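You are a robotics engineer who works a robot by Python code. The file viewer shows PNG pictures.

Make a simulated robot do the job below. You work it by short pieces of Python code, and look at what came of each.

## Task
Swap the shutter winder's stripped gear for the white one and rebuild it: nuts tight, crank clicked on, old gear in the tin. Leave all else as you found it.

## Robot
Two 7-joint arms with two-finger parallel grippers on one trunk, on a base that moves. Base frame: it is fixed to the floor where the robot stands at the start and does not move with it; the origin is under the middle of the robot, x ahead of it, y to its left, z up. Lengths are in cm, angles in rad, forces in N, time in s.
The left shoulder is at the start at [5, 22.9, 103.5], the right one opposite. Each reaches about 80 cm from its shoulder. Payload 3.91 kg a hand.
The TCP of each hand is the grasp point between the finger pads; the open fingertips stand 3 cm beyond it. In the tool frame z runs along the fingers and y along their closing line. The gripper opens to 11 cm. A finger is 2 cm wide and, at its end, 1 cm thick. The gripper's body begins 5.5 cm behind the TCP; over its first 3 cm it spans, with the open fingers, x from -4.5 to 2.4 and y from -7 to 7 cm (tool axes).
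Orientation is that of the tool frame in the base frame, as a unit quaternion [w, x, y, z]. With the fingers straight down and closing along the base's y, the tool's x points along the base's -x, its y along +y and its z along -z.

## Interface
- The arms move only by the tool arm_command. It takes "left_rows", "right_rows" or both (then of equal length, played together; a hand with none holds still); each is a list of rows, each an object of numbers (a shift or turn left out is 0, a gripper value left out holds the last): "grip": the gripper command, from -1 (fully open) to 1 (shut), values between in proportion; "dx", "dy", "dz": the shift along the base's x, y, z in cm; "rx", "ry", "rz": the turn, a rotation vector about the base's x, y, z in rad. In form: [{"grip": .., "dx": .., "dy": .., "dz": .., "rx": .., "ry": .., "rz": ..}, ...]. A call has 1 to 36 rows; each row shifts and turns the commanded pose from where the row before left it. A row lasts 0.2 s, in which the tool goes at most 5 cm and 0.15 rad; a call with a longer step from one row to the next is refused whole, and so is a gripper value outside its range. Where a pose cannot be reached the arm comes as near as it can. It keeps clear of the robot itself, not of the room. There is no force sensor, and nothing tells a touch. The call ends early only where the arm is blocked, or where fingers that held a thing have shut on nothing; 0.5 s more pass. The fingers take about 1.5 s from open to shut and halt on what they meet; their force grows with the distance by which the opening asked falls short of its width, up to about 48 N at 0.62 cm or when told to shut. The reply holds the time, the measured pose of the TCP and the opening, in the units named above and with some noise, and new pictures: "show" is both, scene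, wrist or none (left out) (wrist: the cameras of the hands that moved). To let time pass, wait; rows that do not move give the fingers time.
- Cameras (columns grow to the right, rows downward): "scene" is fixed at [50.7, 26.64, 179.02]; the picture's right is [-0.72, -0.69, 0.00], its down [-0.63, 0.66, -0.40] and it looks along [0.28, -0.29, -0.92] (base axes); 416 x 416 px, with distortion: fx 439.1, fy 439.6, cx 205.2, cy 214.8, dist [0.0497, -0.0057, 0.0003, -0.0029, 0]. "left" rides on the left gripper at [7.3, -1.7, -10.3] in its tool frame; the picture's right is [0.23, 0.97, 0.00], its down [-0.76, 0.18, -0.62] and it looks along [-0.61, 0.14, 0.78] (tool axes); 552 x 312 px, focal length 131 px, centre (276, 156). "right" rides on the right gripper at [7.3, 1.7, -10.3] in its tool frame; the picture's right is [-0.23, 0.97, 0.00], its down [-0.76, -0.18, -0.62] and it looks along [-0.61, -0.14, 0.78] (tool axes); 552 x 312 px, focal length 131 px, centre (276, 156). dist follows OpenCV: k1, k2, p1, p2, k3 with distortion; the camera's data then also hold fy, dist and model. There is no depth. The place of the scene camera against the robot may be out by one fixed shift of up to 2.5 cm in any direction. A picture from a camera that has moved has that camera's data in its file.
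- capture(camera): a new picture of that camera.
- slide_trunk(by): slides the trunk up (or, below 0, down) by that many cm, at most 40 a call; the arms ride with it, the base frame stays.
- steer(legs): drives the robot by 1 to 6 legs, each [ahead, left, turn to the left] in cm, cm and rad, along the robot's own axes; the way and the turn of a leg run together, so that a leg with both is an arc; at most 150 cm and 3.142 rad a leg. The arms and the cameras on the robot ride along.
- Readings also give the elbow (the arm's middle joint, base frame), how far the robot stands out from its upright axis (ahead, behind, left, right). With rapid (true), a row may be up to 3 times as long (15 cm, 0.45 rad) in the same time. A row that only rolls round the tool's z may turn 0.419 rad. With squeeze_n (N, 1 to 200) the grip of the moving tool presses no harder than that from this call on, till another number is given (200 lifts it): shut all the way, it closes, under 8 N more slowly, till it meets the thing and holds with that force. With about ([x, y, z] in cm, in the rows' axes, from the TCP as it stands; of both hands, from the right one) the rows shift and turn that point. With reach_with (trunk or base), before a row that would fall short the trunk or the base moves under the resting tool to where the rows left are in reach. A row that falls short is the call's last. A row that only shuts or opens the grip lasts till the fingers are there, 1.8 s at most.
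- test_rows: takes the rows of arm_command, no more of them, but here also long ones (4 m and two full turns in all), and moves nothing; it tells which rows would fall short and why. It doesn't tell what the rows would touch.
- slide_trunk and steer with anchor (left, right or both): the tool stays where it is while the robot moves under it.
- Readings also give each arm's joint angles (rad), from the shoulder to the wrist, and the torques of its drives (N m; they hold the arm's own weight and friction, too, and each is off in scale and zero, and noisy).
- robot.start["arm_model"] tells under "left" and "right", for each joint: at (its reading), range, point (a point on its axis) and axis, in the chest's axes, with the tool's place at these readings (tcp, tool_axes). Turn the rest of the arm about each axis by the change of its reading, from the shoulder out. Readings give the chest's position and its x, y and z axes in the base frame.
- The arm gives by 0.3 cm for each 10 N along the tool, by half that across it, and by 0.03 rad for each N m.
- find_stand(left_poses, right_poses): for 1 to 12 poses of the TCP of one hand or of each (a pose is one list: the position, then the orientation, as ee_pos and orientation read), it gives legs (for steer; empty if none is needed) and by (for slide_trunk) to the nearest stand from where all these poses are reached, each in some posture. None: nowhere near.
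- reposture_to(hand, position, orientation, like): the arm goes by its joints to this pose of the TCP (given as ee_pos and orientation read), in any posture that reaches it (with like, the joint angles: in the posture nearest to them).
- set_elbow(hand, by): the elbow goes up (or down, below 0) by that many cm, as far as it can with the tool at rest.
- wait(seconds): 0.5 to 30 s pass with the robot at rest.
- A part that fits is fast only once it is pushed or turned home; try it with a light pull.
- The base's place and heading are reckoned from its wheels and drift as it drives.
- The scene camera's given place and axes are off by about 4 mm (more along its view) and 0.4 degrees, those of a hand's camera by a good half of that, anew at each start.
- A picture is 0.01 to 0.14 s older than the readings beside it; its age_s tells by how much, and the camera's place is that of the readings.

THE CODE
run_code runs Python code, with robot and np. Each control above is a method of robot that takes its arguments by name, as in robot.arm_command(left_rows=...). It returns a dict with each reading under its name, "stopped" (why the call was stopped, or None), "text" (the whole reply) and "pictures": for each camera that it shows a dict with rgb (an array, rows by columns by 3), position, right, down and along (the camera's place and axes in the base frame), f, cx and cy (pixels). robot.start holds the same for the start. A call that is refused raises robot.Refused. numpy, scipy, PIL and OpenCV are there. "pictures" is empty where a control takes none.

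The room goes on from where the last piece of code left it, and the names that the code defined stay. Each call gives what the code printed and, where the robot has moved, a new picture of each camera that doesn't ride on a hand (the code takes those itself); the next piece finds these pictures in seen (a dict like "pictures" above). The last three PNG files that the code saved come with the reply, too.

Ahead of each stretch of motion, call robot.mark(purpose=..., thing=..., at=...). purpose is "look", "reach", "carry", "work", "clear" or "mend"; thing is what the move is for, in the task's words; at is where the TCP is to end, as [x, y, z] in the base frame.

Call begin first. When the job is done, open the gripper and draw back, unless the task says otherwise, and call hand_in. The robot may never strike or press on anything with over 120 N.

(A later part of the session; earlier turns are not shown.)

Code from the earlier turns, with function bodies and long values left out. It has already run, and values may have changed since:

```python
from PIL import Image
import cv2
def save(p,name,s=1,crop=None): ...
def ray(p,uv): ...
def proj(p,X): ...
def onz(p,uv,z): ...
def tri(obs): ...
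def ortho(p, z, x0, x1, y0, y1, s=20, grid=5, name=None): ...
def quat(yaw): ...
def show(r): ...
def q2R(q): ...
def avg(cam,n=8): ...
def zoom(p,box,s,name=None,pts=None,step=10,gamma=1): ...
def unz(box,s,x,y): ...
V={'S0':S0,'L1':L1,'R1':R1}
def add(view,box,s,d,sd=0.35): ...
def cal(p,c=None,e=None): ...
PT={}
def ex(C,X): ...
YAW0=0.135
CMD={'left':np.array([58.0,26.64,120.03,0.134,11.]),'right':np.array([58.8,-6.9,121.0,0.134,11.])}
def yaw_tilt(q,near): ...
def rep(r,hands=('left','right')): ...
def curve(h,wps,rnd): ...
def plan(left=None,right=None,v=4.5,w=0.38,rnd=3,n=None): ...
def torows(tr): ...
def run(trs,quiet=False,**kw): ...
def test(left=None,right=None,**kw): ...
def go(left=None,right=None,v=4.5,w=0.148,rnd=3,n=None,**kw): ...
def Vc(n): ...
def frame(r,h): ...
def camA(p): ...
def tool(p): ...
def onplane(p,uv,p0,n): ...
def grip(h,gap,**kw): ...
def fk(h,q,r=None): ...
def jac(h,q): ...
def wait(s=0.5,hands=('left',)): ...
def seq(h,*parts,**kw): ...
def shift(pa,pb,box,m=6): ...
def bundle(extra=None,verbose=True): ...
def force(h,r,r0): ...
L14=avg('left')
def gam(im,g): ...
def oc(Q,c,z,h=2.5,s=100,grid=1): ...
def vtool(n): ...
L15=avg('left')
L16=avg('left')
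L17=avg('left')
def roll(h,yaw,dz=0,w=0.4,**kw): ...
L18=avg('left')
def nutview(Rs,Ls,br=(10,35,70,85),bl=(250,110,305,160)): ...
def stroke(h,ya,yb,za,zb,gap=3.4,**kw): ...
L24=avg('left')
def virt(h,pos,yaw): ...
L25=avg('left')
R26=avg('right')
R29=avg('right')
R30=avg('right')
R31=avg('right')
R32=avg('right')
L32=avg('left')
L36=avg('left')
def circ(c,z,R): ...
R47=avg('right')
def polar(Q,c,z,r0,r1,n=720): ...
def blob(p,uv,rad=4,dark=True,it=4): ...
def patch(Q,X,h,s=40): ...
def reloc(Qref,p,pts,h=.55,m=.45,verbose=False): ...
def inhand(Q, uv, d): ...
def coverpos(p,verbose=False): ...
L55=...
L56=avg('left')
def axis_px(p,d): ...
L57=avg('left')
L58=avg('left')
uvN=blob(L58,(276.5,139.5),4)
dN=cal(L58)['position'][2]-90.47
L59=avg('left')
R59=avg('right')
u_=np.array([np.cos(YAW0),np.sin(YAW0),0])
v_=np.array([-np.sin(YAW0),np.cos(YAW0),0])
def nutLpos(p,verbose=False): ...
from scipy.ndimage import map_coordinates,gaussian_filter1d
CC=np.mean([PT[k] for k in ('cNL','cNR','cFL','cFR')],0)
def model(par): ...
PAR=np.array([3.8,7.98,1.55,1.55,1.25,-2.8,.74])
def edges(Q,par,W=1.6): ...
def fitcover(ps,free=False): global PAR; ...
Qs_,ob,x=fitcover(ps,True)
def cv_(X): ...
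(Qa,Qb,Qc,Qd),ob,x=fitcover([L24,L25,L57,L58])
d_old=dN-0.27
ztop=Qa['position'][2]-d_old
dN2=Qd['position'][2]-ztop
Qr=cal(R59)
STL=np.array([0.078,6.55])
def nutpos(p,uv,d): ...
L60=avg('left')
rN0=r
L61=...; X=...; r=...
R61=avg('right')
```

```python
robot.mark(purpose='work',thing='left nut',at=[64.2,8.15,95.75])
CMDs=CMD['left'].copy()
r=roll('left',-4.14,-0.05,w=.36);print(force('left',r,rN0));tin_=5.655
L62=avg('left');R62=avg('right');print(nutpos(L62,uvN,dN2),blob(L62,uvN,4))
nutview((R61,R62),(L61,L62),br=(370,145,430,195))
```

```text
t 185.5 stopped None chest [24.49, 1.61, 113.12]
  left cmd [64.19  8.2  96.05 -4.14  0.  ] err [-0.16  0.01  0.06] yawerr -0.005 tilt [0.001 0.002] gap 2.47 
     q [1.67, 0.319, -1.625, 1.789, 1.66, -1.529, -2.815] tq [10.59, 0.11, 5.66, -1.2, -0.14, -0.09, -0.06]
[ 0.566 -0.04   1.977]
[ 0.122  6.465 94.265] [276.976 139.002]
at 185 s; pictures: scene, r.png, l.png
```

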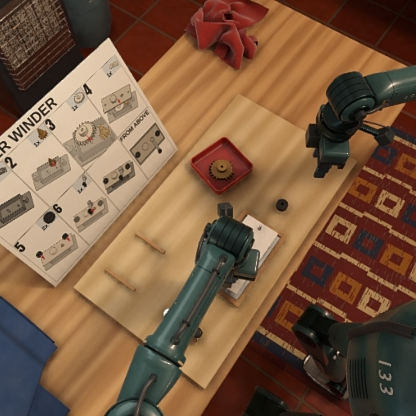

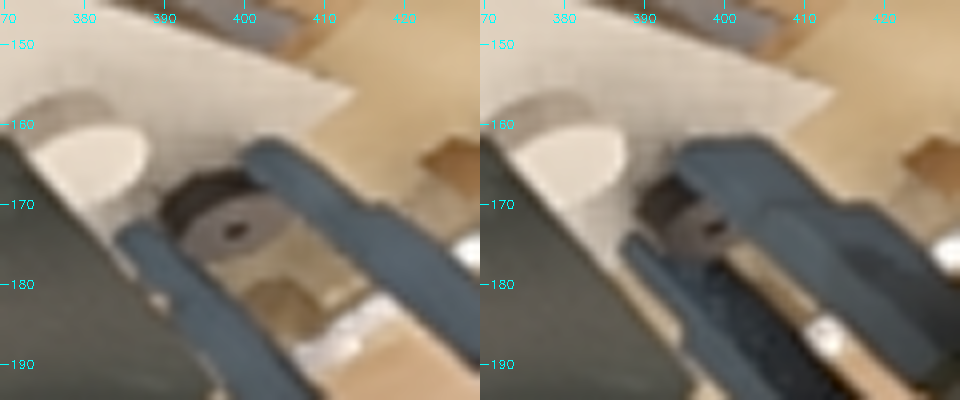

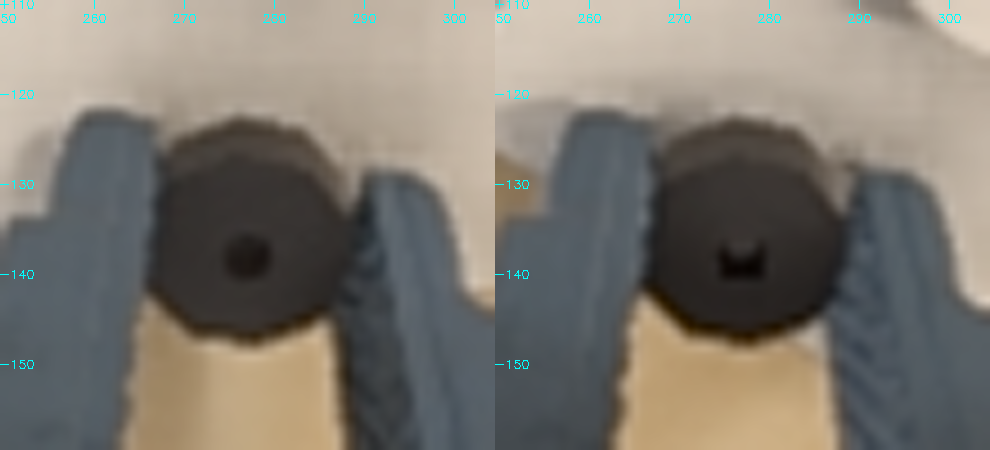

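```python
za=96.1;Ls=[]
for i in range(3):
    ra,r,La=stroke('left',1.515,-4.14,za,za-.1,gap=3.4,squeeze_n=22);za-=.1;tin_+=5.655
    Ls.append(avg('left',5));F=force('left',r,rN0)
    print('turns',tin_/6.283,F,'tq7',r['left_joint torques'][6],nutpos(Ls[-1],uvN,dN2))
    if r['stopped'] or abs(r['left_joint torques'][6])>.25 or np.abs(F).max()>14: break
R63=avg('right')
nutview((R62,R63),Ls,br=(370,145,430,195))
```

```text
t 191.0 stopped None chest [24.5, 1.65, 113.47]
  left cmd [64.19   8.2   96.1    1.515  0.   ] err [-0.1   0.04 -0.08] yawerr 0.001 tilt [0. 0.] gap 2.51 
     q [1.894, 0.281, -1.88, 1.791, 1.836, -1.302, 2.805] tq [11.4, 0.98, 6.02, -1.98, 0.01, 0.08, 0.03]
t 194.4 stopped None chest [24.47, 1.64, 113.42]
  left cmd [64.19  8.2  96.   -4.14  0.  ] err [-0.04  0.   -0.15] yawerr -0.000 tilt [0.001 0.002] gap 2.48 
     q [1.669, 0.321, -1.63, 1.789, 1.658, -1.524, -2.813] tq [11.53, 1.3, 5.66, -1.87, -0.5, -0.28, 0.0]
turns 1.8000954957822697 [-1.163 -1.763  0.764] tq7 0.0 [ 0.113  6.491 94.09 ]
t 199.4 stopped None chest [24.5, 1.65, 113.42]
  left cmd [64.19   8.2   96.     1.515  0.   ] err [ 0.    0.02 -0.16] yawerr 0.005 tilt [0.002 0.004] gap 2.52 
     q [1.883, 0.283, -1.869, 1.787, 1.831, -1.314, 2.812] tq [11.46, 1.0, 6.06, -2.07, 0.1, 0.0, 0.0]
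t 203.0 stopped None chest [24.48, 1.67, 113.5]
  left cmd [64.19  8.2  95.9  -4.14  0.  ] err [-0.14 -0.01 -0.04] yawerr -0.000 tilt [0.002 0.004] gap 2.52 
     q [1.651, 0.321, -1.618, 1.787, 1.646, -1.536, -2.812] tq [11.93, 0.28, 6.87, -1.56, -0.31, 0.32, -0.02]
turns 2.7001432436734043 [-0.948  1.482 -0.966] tq7 -0.02 [ 0.108  6.501 93.998]
t 208.1 stopped None chest [24.5, 1.65, 113.43]
  left cmd [64.19   8.2   95.9    1.515  0.   ] err [-0.15 -0.01 -0.11] yawerr 0.006 tilt [-0.001 -0.001] gap 2.52 
     q [1.868, 0.29, -1.857, 1.792, 1.81, -1.318, 2.819] tq [12.21, 0.94, 5.8, -1.66, -0.13, 0.11, 0.09]
t 211.5 stopped None chest [24.46, 1.65, 113.49]
  left cmd [64.19  8.2  95.8  -4.14  0.  ] err [-0.17 -0.05 -0.26] yawerr 0.002 tilt [0.001 0.006] gap 2.52 
     q [1.646, 0.319, -1.618, 1.785, 1.641, -1.536, -2.808] tq [12.38, 0.99, 6.76, -2.01, -0.88, 0.05, 0.01]
turns 3.6001909915645394 [-3.027 -0.259 -1.087] tq7 0.01 [ 0.108  6.493 93.803]
at 211 s; pictures: scene, r.png, l.png
```

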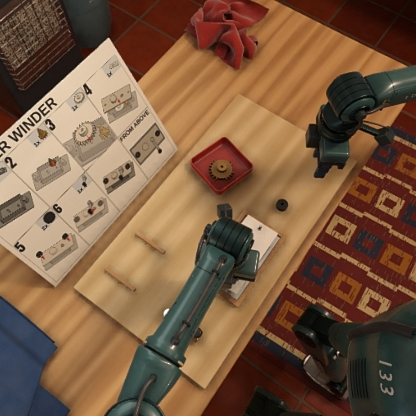

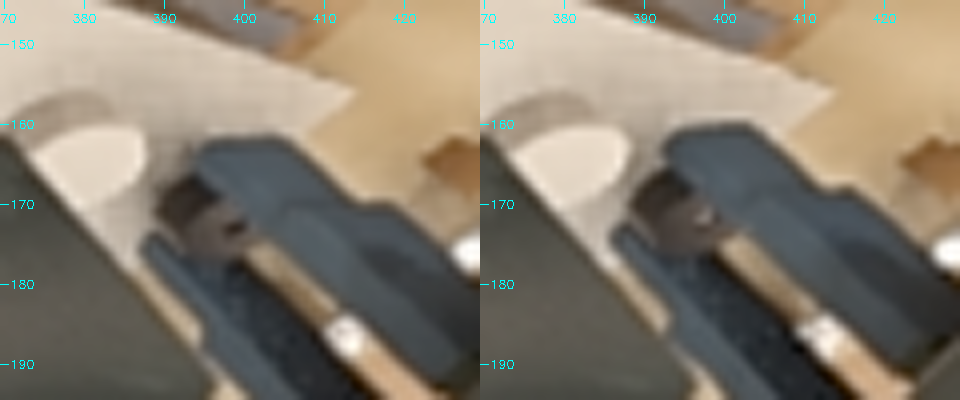

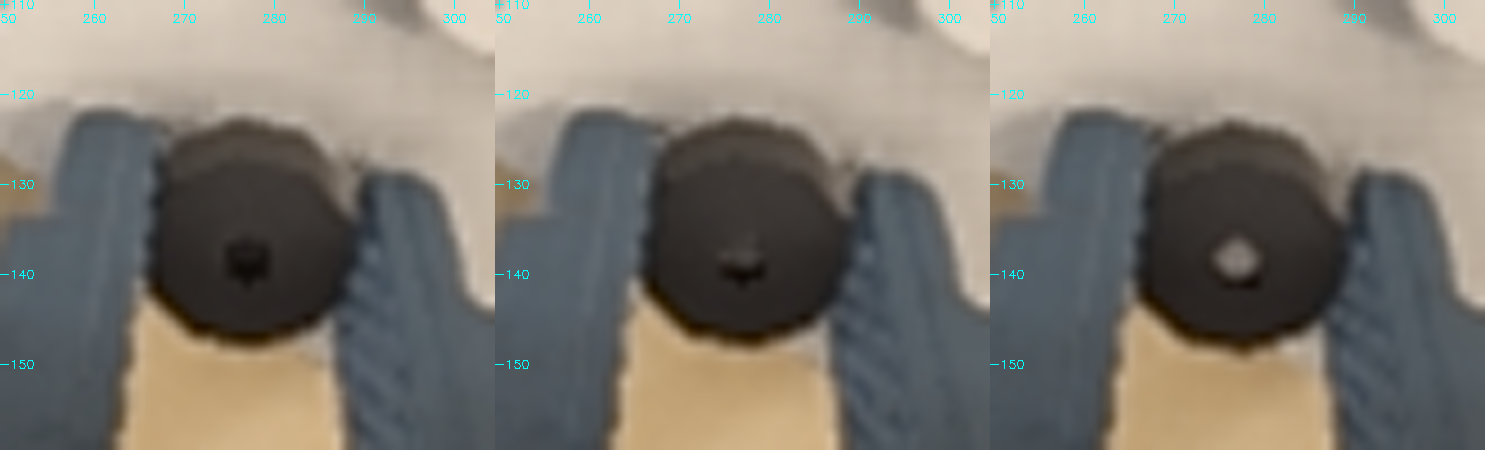

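```python
ra=seq('left',('g',3.4),('h',1),('m',[(None,None,95.88,1.515)],dict(w=.41)),('g',0),('h',1),squeeze_n=22)
La=avg('left',5)
def rundown(h,ymin,zero,step=.8,lim=.15):
    tot=0
    while CMD[h][3]>ymin+.01:
        y=max(ymin,CMD[h][3]-step);tot+=CMD[h][3]-y
        t=np.array([CMD[h]]*3);t[:,3]=np.linspace(CMD[h][3],y,3);t[:,2]-=np.linspace(0,.012,3)
        r=run({h:t},quiet=True);tq=r[h+'_joint torques'][6]-zero
        print('yaw %.2f tq %.2f gap %.2f yawerr %.3f'%(y,tq,r[h+'_finger_gap'],yaw_tilt(r[h+'_orientation'],y)[0]-y),r[h+'_ee_pos'],r['stopped'])
        if abs(tq)>lim or r['stopped']: break
    return tot,r
tot,r=rundown('left',-4.14,0.03);tin_+=tot;print(tin_/6.283);rep(r,['left'])
L64=avg('left');R64=avg('right')
nutview((R63,R64),(L16,La,L64),br=(370,145,430,195))
```

```text
t 216.8 stopped None chest [24.5, 1.65, 113.52]
  left cmd [64.19   8.2   95.88   1.515  0.   ] err [-0.1   0.06 -0.06] yawerr 0.002 tilt [-0.001  0.001] gap 2.49 
     q [1.869, 0.288, -1.861, 1.791, 1.817, -1.318, 2.812] tq [11.65, 0.62, 6.08, -1.96, 0.07, 0.0, 0.04]
yaw 0.71 tq -0.10 gap 2.49 yawerr 0.003 [64.14, 8.2, 95.82] None
yaw -0.09 tq -0.05 gap 2.49 yawerr -0.005 [64.22, 8.08, 95.83] None
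yaw -0.89 tq -0.08 gap 2.49 yawerr 0.002 [64.18, 8.03, 95.81] None
yaw -1.69 tq -0.18 gap 2.52 yawerr 0.004 [64.12, 8.07, 95.82] None
4.109501830335827
t 220.2 stopped None chest [24.61, 1.61, 113.41]
  left cmd [64.19   8.2   95.832 -1.685  0.   ] err [-0.07  -0.13  -0.012] yawerr 0.004 tilt [-0.001  0.001] gap 2.52 
     q [1.73, 0.314, -1.705, 1.789, 1.702, -1.454, -0.358] tq [11.82, 0.84, 5.47, -1.93, -0.36, -0.27, -0.15]
at 220 s; pictures: scene, r.png, l.png
```

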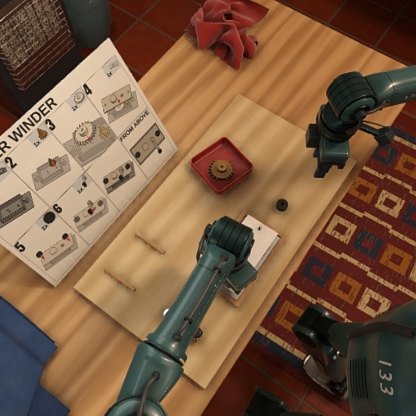

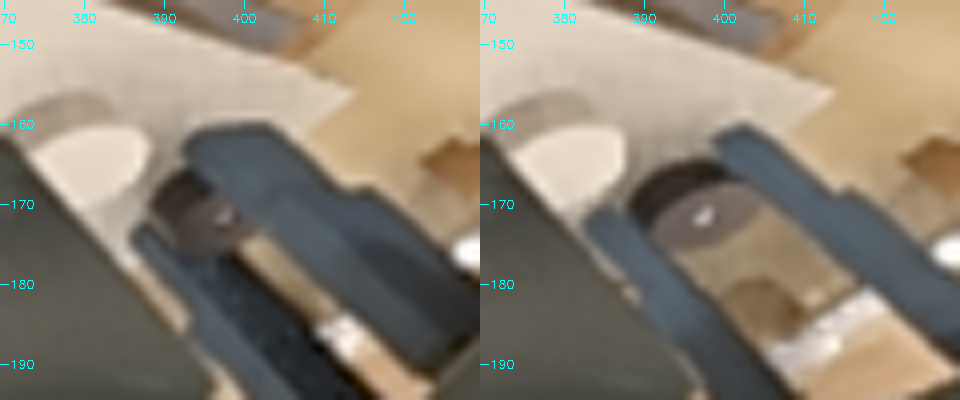

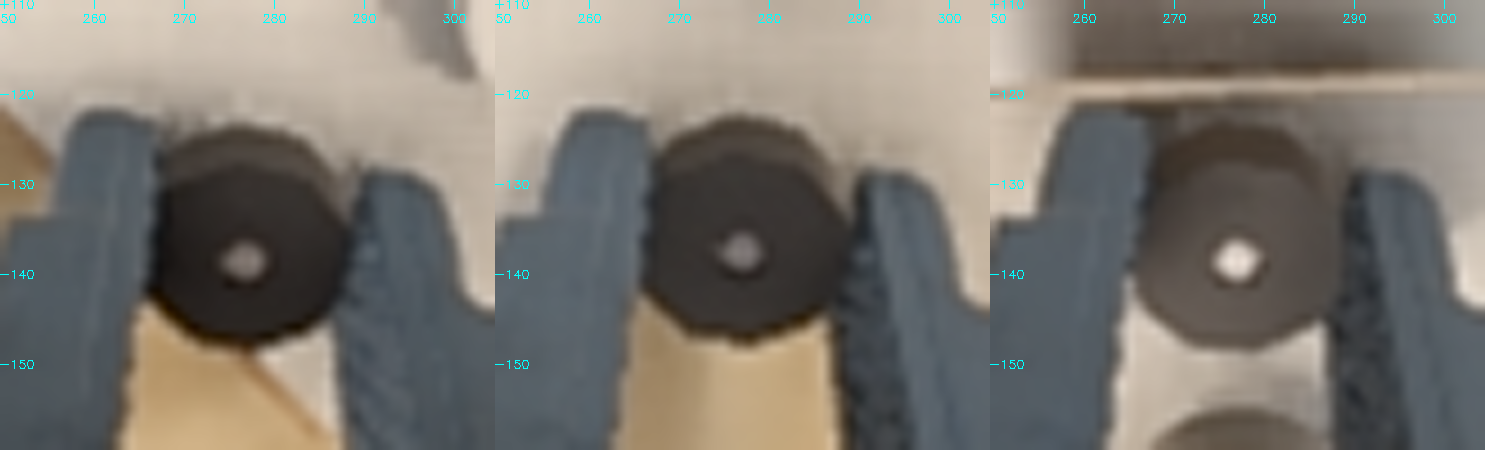

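```python
def nutang(p,c,z=93.9):
    """decagon phase (deg, base frame) from the far silhouette of the top face"""
    Q=cal(p);d=c[:2]-Q['position'][:2];a0=np.arctan2(d[1],d[0])
    c=onz(Q,blob(p,proj(Q,[c[0],c[1],z-.08]),3,False),z-.08)
    a,pl=polar(Q,c,z,.8,1.7);g=np.sqrt(np.clip(pl[...,0],1,None));dg=gaussian_filter1d(g,2,axis=0,order=1)
    w=np.clip(dg-.5*dg.max(0),0,None);rr=(w*np.linspace(.8,1.7,40)[:,None]).sum(0)/(w.sum(0)+1e-9)
    da=(a-a0+np.pi)%(2*np.pi)-np.pi;m=np.abs(da)<1.0
    A=np.stack([np.ones(m.sum()),np.cos(a[m]),np.sin(a[m]),np.cos(10*a[m]),np.sin(10*a[m])],1);k=np.linalg.lstsq(A,rr[m],rcond=None)[0]
    return round(np.degrees(np.arctan2(k[4],k[3]))/10%36,1),round(np.hypot(k[3],k[4]),3)
print([nutang(p,PT['studL']) for p in (L14,L15,L16,L17,L18,La,L64)])
r=seq('left',('g',0),('h',2),squeeze_n=200)
Ls=[]
for i in range(4):
    r=roll('left',CMD['left'][3]-.17,quiet=True);Ls.append(avg('left',6))
    tq=r['left_joint torques'][6]-.03
    print('yaw %.2f tq %.2f gap %.2f yawerr %.3f'%(CMD['left'][3],tq,r['left_finger_gap'],yaw_tilt(r['left_orientation'],CMD['left'][3])[0]-CMD['left'][3]),nutang(Ls[-1],PT['studL']),r['stopped'])
    if abs(tq)>.7 or r['stopped']: break
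R65=avg('right')
nutview((R64,R65),Ls,br=(370,145,430,195),bl=(255,115,298,155))
```

```text
[(np.float64(8.3), np.float64(0.017)), (np.float64(6.6), np.float64(0.016)), (np.float64(9.5), np.float64(0.015)), (np.float64(5.4), np.float64(0.006)), (np.float64(20.3), np.float64(0.013)), (np.float64(32.8), np.float64(0.024)), (np.float64(6.0), np.float64(0.026))]
t 221.1 stopped None chest [24.61, 1.59, 113.41]
  left cmd [64.19   8.2   95.832 -1.685  0.   ] err [-0.07  -0.12  -0.012] yawerr 0.001 tilt [-0.003  0.   ] gap 2.51 
     q [1.73, 0.314, -1.705, 1.789, 1.703, -1.456, -0.361] tq [11.91, 1.36, 5.52, -1.44, -0.53, -0.1, -0.1]
yaw -1.86 tq -0.27 gap 2.53 yawerr 0.006 (np.float64(31.7), np.float64(0.029)) None
yaw -2.03 tq -0.52 gap 2.59 yawerr 0.012 (np.float64(26.0), np.float64(0.031)) None
yaw -2.20 tq -0.29 gap 2.59 yawerr 0.007 (np.float64(22.7), np.float64(0.033)) None
yaw -2.37 tq -0.14 gap 2.51 yawerr 0.007 (np.float64(14.2), np.float64(0.015)) None
at 224 s; pictures: scene, r.png, l.png
```

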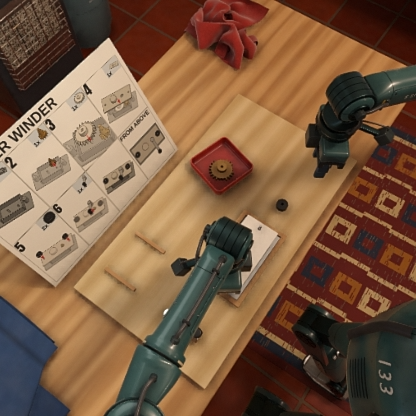

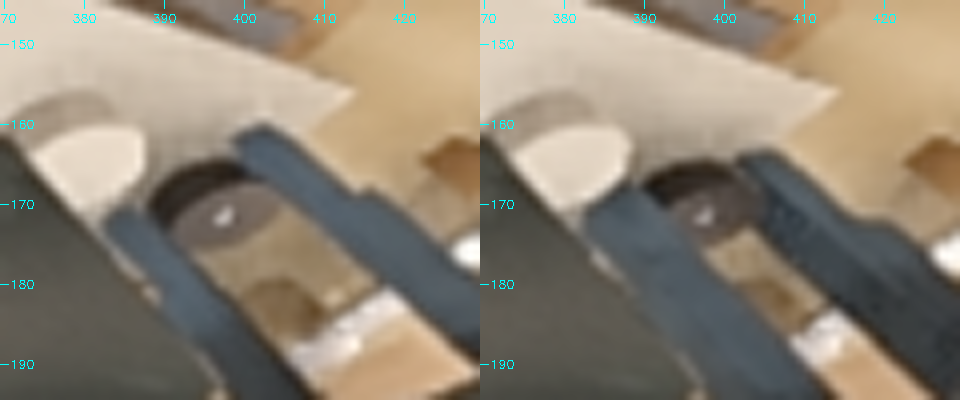

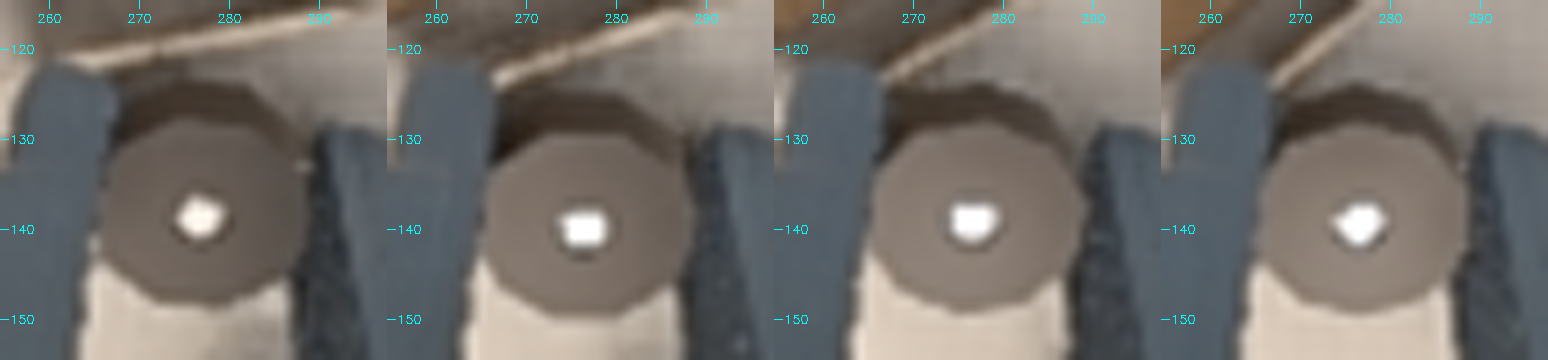

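```python
def nuttop(p,c,z=93.9,s=80,h=1.8,g=.6):
    Q=cal(p);c=onz(Q,blob(p,proj(Q,[c[0],c[1],z-.08]),3,False),z-.08)
    im=gam(oc(Q,c,z,h,s,0),g).copy()
    for k in range(10):
        a=np.radians(7.7+36*k)
        cv2.line(im,(int((h-1.45*np.sin(a))*s),int((h-1.45*np.cos(a))*s)),(int((h-1.7*np.sin(a))*s),int((h-1.7*np.cos(a))*s)),(0,255,0),1)
    return im
row=[nuttop(p,PT['studL'],s=105) for p in (L15,La,L64)]+[gam(oc(cal(R47),onz(cal(R47),(232,39.3),90.65),90.65,1.8,105,0),.6)]
Image.fromarray(np.vstack([np.hstack(row),np.hstack([nuttop(p,PT['studL'],s=105) for p in Ls])])).save('n.png')
```

```text
at 224 s; pictures: n.png
```

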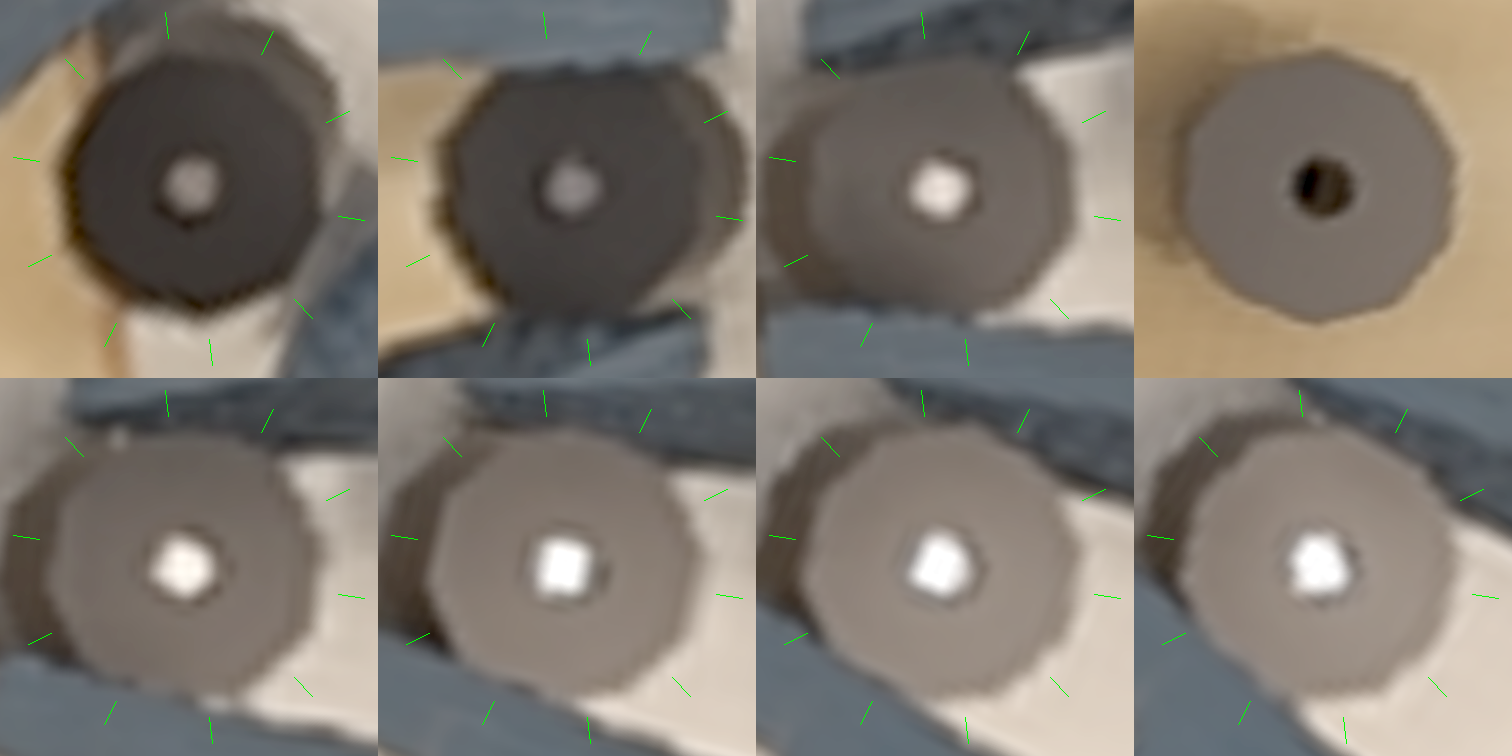

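```python
Ls2=[]
for i in range(2):
    r=roll('left',CMD['left'][3]-.15,quiet=True);Ls2.append(avg('left',6))
    tq=r['left_joint torques'][6]-.03
    print('yaw %.2f tq %.2f gap %.2f yawerr %.3f'%(CMD['left'][3],tq,r['left_finger_gap'],yaw_tilt(r['left_orientation'],CMD['left'][3])[0]-CMD['left'][3]),nutang(Ls2[-1],PT['studL']),r['stopped'])
    if abs(tq)>.7 or r['stopped']: break
rep(r,['left'])
Image.fromarray(np.hstack([nuttop(p,PT['studL'],s=105) for p in Ls[2:]+Ls2])).save('n.png')
```

```text
yaw -2.52 tq -0.65 gap 2.51 yawerr 0.025 (np.float64(33.5), np.float64(0.019)) None
yaw -2.67 tq -0.54 gap 2.55 yawerr 0.023 (np.float64(25.0), np.float64(0.044)) None
t 224.7 stopped None chest [24.7, 1.56, 113.44]
  left cmd [64.19   8.2   95.832 -2.665  0.   ] err [ 0.13  -0.01  -0.132] yawerr 0.023 tilt [-0.002 -0.   ] gap 2.55 
     q [1.698, 0.321, -1.669, 1.789, 1.676, -1.485, -1.318] tq [11.23, 0.5, 6.13, 0.04, 0.21, -0.5, -0.51]
at 225 s; pictures: scene, n.png
```

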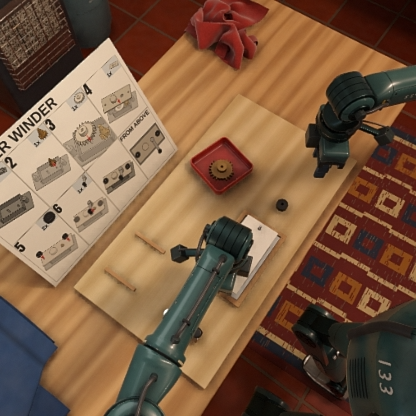

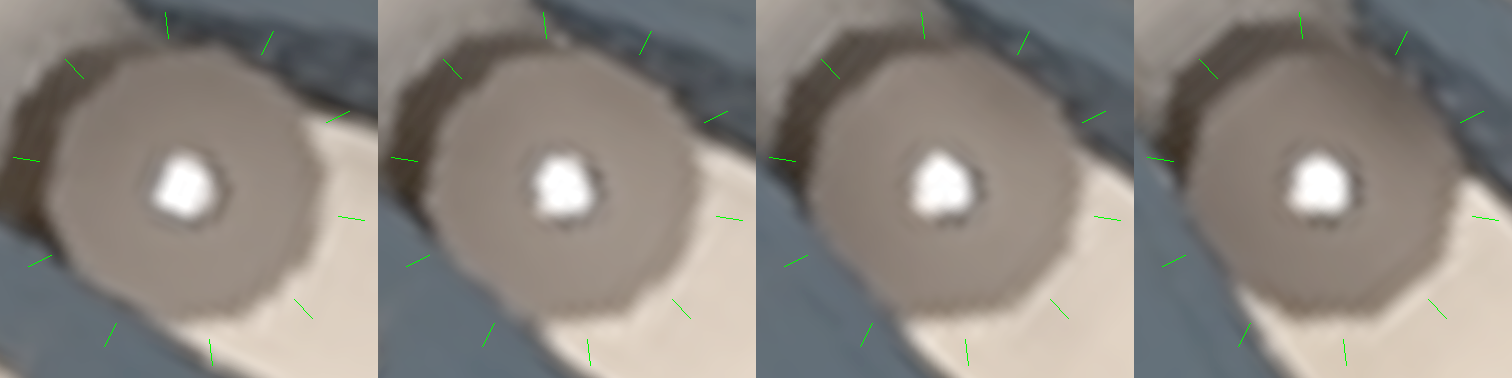

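```python
robot.mark(purpose='clear',thing='left nut',at=[63,21,103])
r=seq('left',('g',3.5),('h',1))
robot.mark(purpose='reach',thing='right nut',at=[66.5,-13.42,92.5])
Lw=[(64.19,8.2,98.5,-2.6,3.5),(63.8,12,102.5,-1.5,3.5),(63,21,103,YAW0,3.5)]
Rw=[(65.2,-20,102.6,0.78,3.7),(66.5,-13.45,99,1.05,3.7),(66.5,-13.45,95.5,1.05,3.7)]
test(Lw,Rw,w=.148,v=3.5,rnd=1.5)
t=plan(Lw,Rw,w=.148,v=3.5,rnd=1.5);print(np.linalg.norm(t['left'][:,:2]-t['right'][:,:2],axis=1).min())
r=run(t)
R66=avg('right');V['R66']=R66;L66=avg('left');V['L66']=L66
print(onz(cal(R66),blob(R66,(275,128),4),90.6)-tool(R66)[0],axis_px(R66,1.9))
zoom(R66,(170,60,390,180),7,'r.png',gamma=.8);zoom(L66,(0,0,300,170),5,'l.png')
```

```text
t 225.4 stopped None chest [24.68, 1.58, 113.44]
  left cmd [64.19   8.2   95.832 -2.665  3.5  ] err [-0.09  -0.04  -0.082] yawerr 0.004 tilt [0.001 0.002] gap 3.57 
     q [1.698, 0.318, -1.669, 1.785, 1.681, -1.492, -1.339] tq [12.01, -0.39, 6.38, -1.33, -0.01, -0.05, 0.01]
21 rows every row is in reach
29.063213507331852
t 230.1 stopped None chest [24.58, 1.75, 113.45]
  left cmd [ 63.     21.    103.      0.135   3.5  ] err [ 0.07  0.01 -0.12] yawerr 0.003 tilt [0.002 0.   ] gap 3.57 
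     q [1.988, 0.698, -1.792, 1.944, 1.885, -1.51, 1.204] tq [10.71, -0.35, 6.06, -1.74, -0.03, 0.11, 0.05]
  right cmd [ 66.5  -13.45  95.5    1.05   3.7 ] err [-0.1  -0.04  0.1 ] yawerr -0.006 tilt [ 0.003 -0.001] gap 3.74 
     q [1.773, 0.937, -1.77, 2.073, -1.482, 1.478, -2.932] tq [9.54, -0.6, 6.29, -0.45, 0.01, -0.01, 0.03]
[-0.063 -0.114 -5.131] [275.041 141.167]
at 230 s; pictures: scene, r.png, l.png
```

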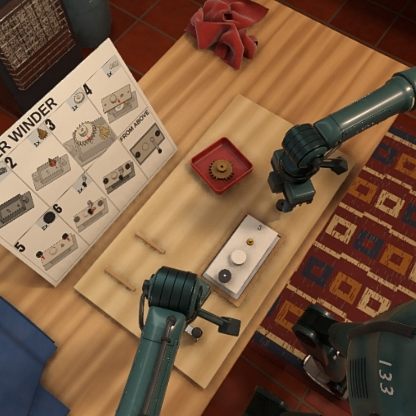

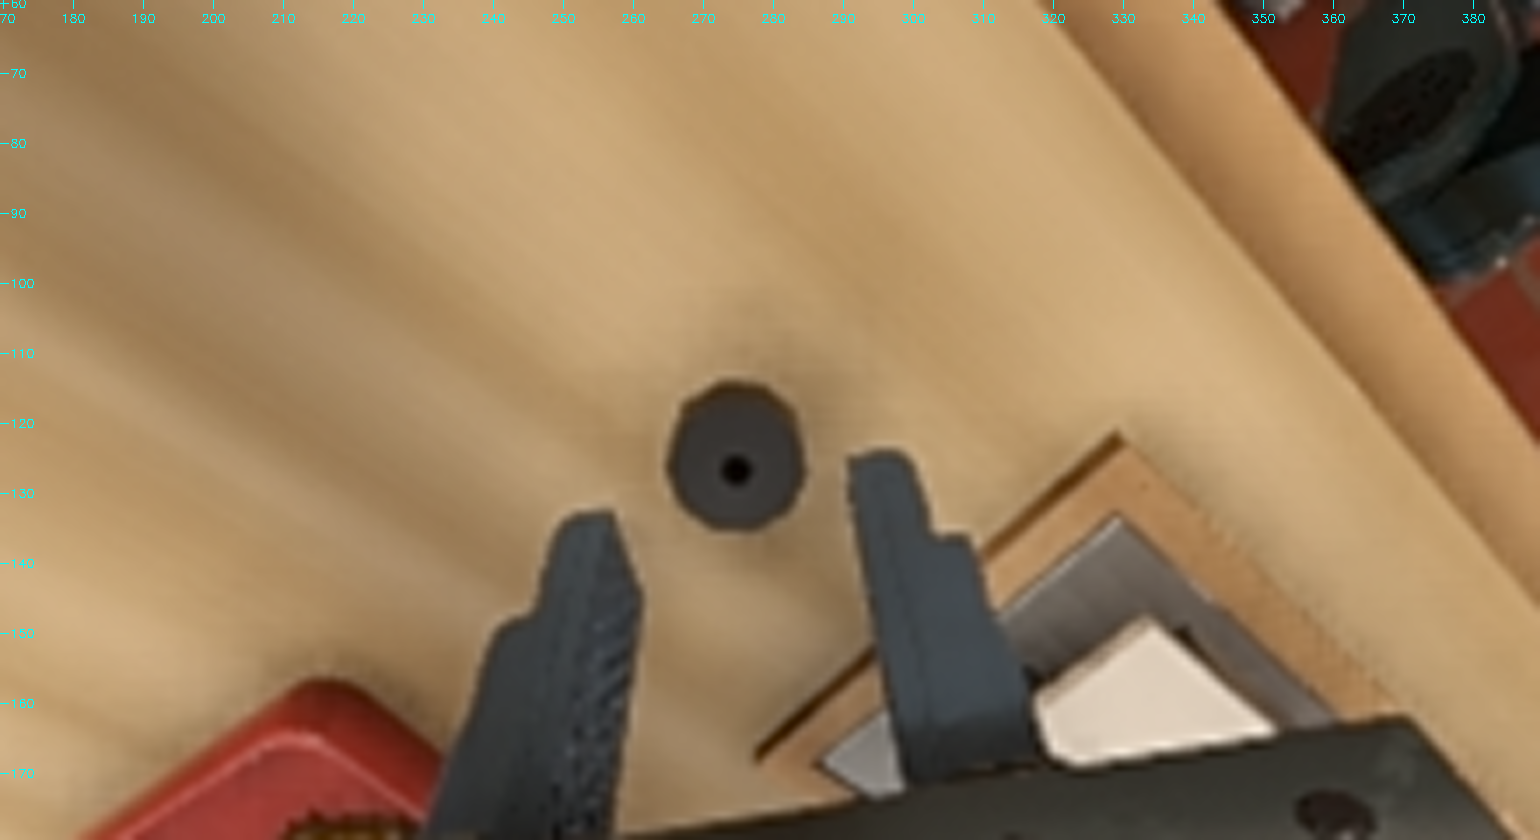

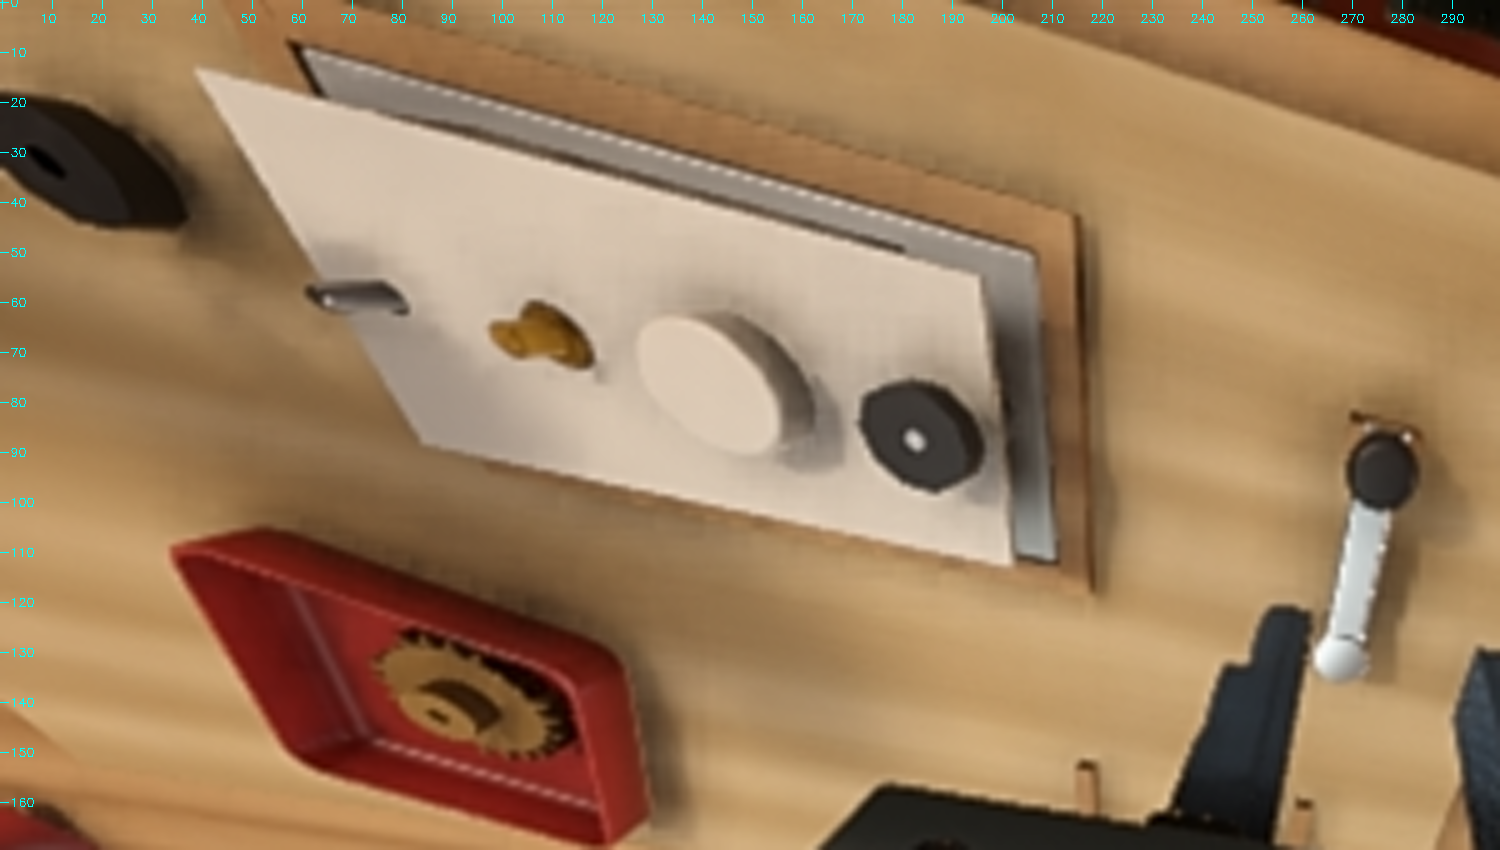

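```python
r=go(None,[(66.46,-13.52,92.33,0.736,3.7)],v=1.3);r0=r
R67=avg('right');print(blob(R67,(275,140),4))
r=seq('right',('g',0),('h',1));print(force('right',r,r0));zg=r['right_ee_pos'][2]
R68=avg('right');V['R68']=R68;L68=avg('left');uvM=blob(R68,(275,140),4);print(uvM,blob(R32,(275,140),4))
dM=cal(R68)['position'][2]-90.62;print(dM,tool(R68)[0],cal(R32)['position'][2]-90.62)
robot.mark(purpose='carry',thing='right nut',at=[65.93,-4.93,96.2])
if 2.3<r['right_finger_gap']<2.7:
    r=go(None,[(66.46,-13.52,98.8),(65.92,-4.95,98.8),(65.92,-4.95,97.8)],v=2.5,rnd=1.2);rM0=r
R69=avg('right');V['R69']=R69;L69=avg('left');V['L69']=L69;print(blob(R69,uvM,4))
zoom(R69,(200,70,350,175),9,'r.png',gamma=.8);zoom(L69,(0,10,130,100),10,'l.png',gamma=.8)
```

```text
t 231.2 stopped None chest [24.58, 1.77, 113.4]
  right cmd [ 66.46  -13.52   92.33    0.736   3.7  ] err [-0.04  0.04  0.23] yawerr 0.001 tilt [ 0.003 -0.001] gap 3.74 
     q [1.738, 0.929, -1.838, 2.073, -1.546, 1.405, -2.615] tq [9.64, -0.17, 6.38, 0.01, -0.06, -0.04, 0.05]
[274.566 140.609]
t 232.2 stopped None chest [24.57, 1.76, 113.4]
  right cmd [ 66.46  -13.52   92.33    0.736   0.   ] err [-0.04  0.03  0.24] yawerr 0.001 tilt [ 0.003 -0.001] gap 2.47 
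     q [1.738, 0.929, -1.836, 2.073, -1.546, 1.405, -2.615] tq [9.7, -0.99, 6.2, -0.11, 0.03, -0.02, 0.0]
[ 0.247 -0.33   0.186]
[274.411 140.537] [274.977 139.974]
12.236550509299647 [ 66.371 -13.423  92.515] 12.347186773840079
t 234.4 stopped None chest [24.57, 1.76, 113.41]
  right cmd [65.92  -4.95  97.8    0.736  0.   ] err [-0.04 -0.1   0.06] yawerr -0.001 tilt [ 0.001 -0.002] gap 2.47 
     q [1.819, 0.661, -1.747, 1.984, -1.4, 1.47, -2.447] tq [10.59, -0.83, 6.36, -0.9, -0.05, -0.02, 0.04]
[274.254 140.531]
at 234 s; pictures: scene, r.png, l.png
```

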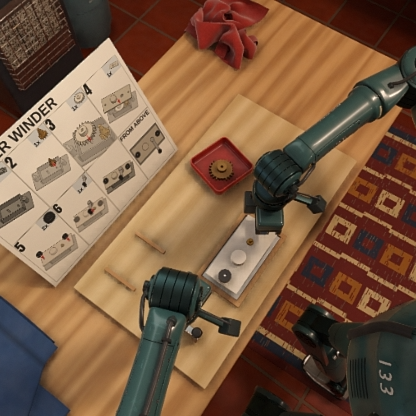

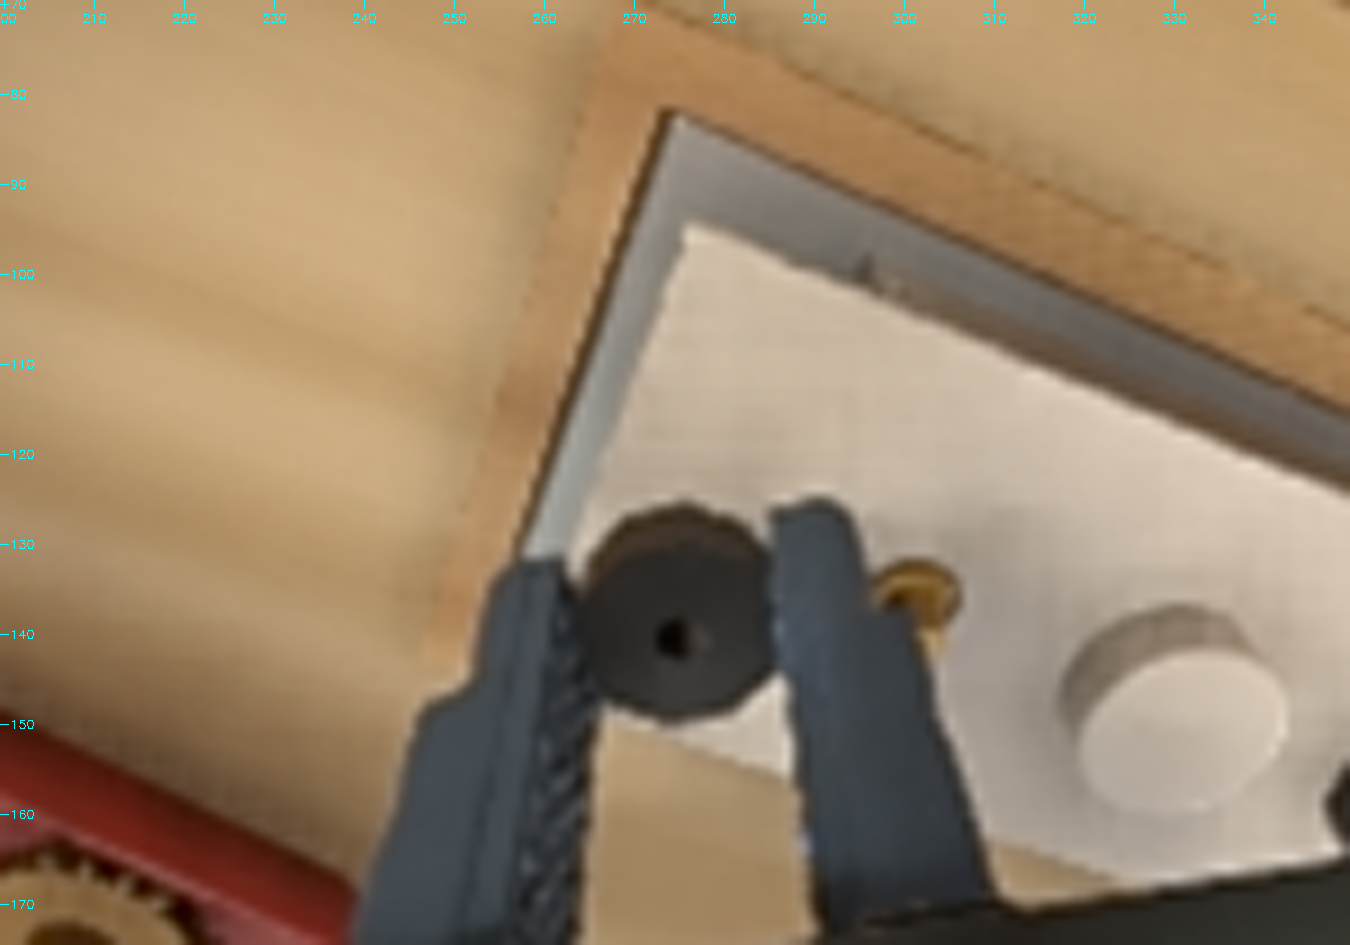

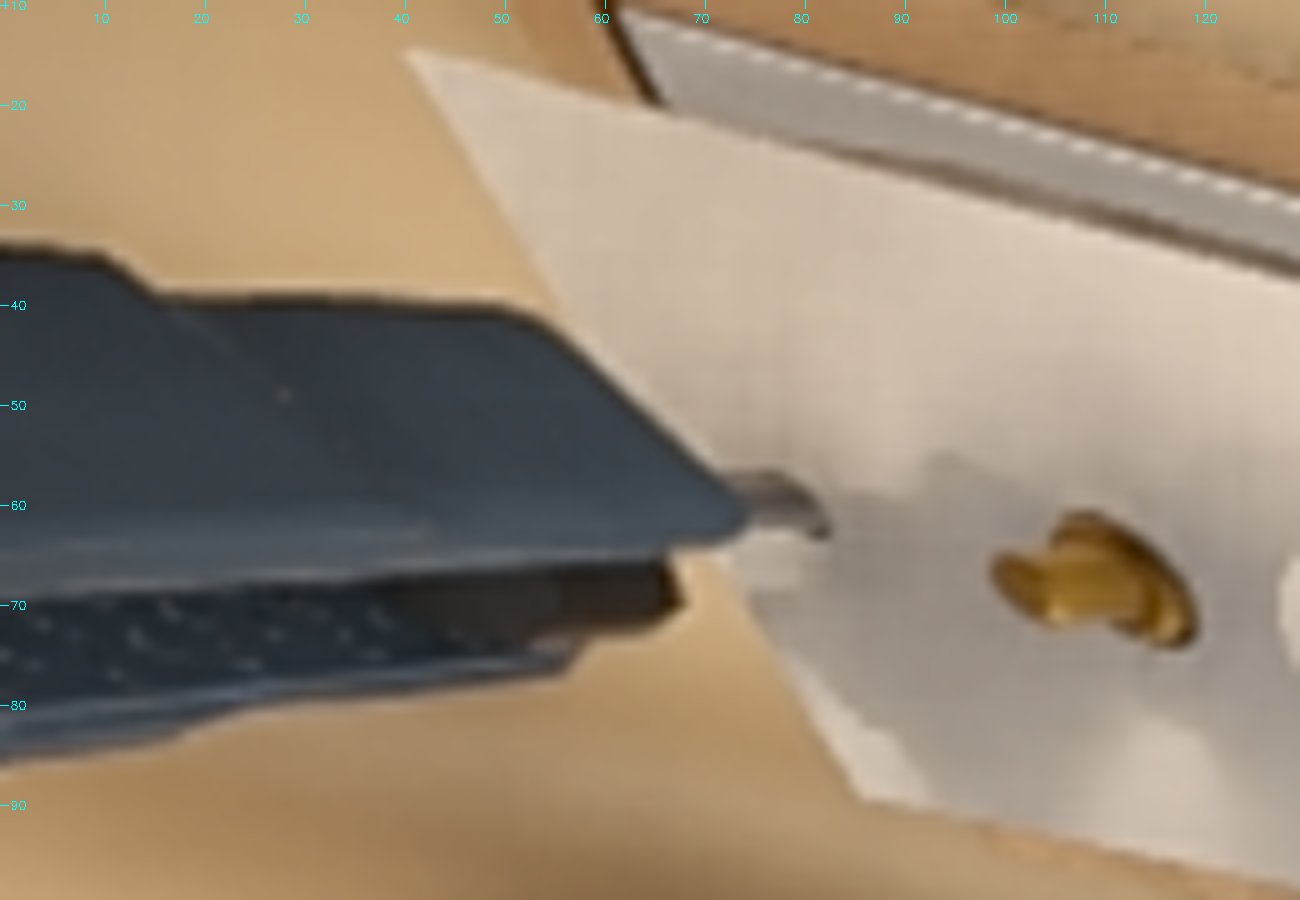

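```python
ps=[R30,R31,R26,R69,L66,L32,L55,L36,R29]
Qs_,ob,x=fitcover(ps);print(x[:-7].reshape(-1,6),[len(o[0]) for o in ob])
uv_old=blob(R31,(275,140),4);print(uv_old,shift(R31,R68,(266,140,284,152),3),shift(R31,R69,(266,140,284,152),3),shift(R32,R68,(264,123,286,152),3))
for d in (12.0,12.2,12.4): print(d,'R30',cv_(inhand(Qs_[0],uv_old,d)[0]),'R31',cv_(inhand(Qs_[1],uv_old,d)[0]),'R69',cv_(inhand(Qs_[3],(274.8,140.55),d)[0]))
print('R26 stud',cv_(onz(Qs_[2],blob(R26,(275.7,128.8),3,False),93.77)),'R29',cv_(onz(Qs_[8],blob(R29,(275,140),3,False),93.77)))
sr=CC-6.6*v_
Image.fromarray(np.vstack([np.hstack([oc(Qs_[k],sr,z,1,180,0.5) for k in (5,4,7,6)]) for z in (93.72,92.37)])).save('n.png');print(sr)
zoom(R69,(200,70,400,175),7,'r.png',pts=proj(Qs_[3],model(PAR)[0][ob[3][0]]))
```

```text
[[-0.031 -0.047  0.068  0.001  0.001 -0.002]
 [-0.017 -0.018 -0.046 -0.     0.002 -0.007]
 [-0.036  0.023  0.02   0.     0.001 -0.001]
 [-0.175  0.015 -0.034 -0.     0.001 -0.002]
 [-0.096  0.052 -0.034 -0.001 -0.001 -0.005]
 [ 0.061 -0.21   0.054  0.001 -0.001 -0.006]
 [-0.036 -0.003 -0.034  0.001 -0.002  0.001]
 [-0.034  0.068  0.004  0.002 -0.003  0.003]
 [-0.03   0.104 -0.001 -0.001  0.001 -0.005]] [70, 124, 81, 145, 235, 240, 205, 207, 63]
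[274.962 140.027] (array([-0.125,  1.   ]), 0.8947023749351501) (array([-0.125,  0.75 ]), 0.941675066947937) (array([-0.125,  0.625]), 0.9414506554603577)
12.0 R30 [-0.269 -6.763 94.98 ] R31 [-0.301 -6.752 96.801] R69 [-0.321 -6.856 96.23 ]
12.2 R30 [-0.172 -6.685 94.78 ] R31 [-0.203 -6.674 96.602] R69 [-0.204 -6.811 96.03 ]
12.4 R30 [-0.075 -6.606 94.58 ] R31 [-0.106 -6.596 96.402] R69 [-0.087 -6.765 95.831]
R26 stud [-0.024 -6.516 93.77 ] R29 [ 0.03  -6.555 93.77 ]
[65.948 -4.993 92.37 ]
at 234 s; pictures: n.png, r.png
```

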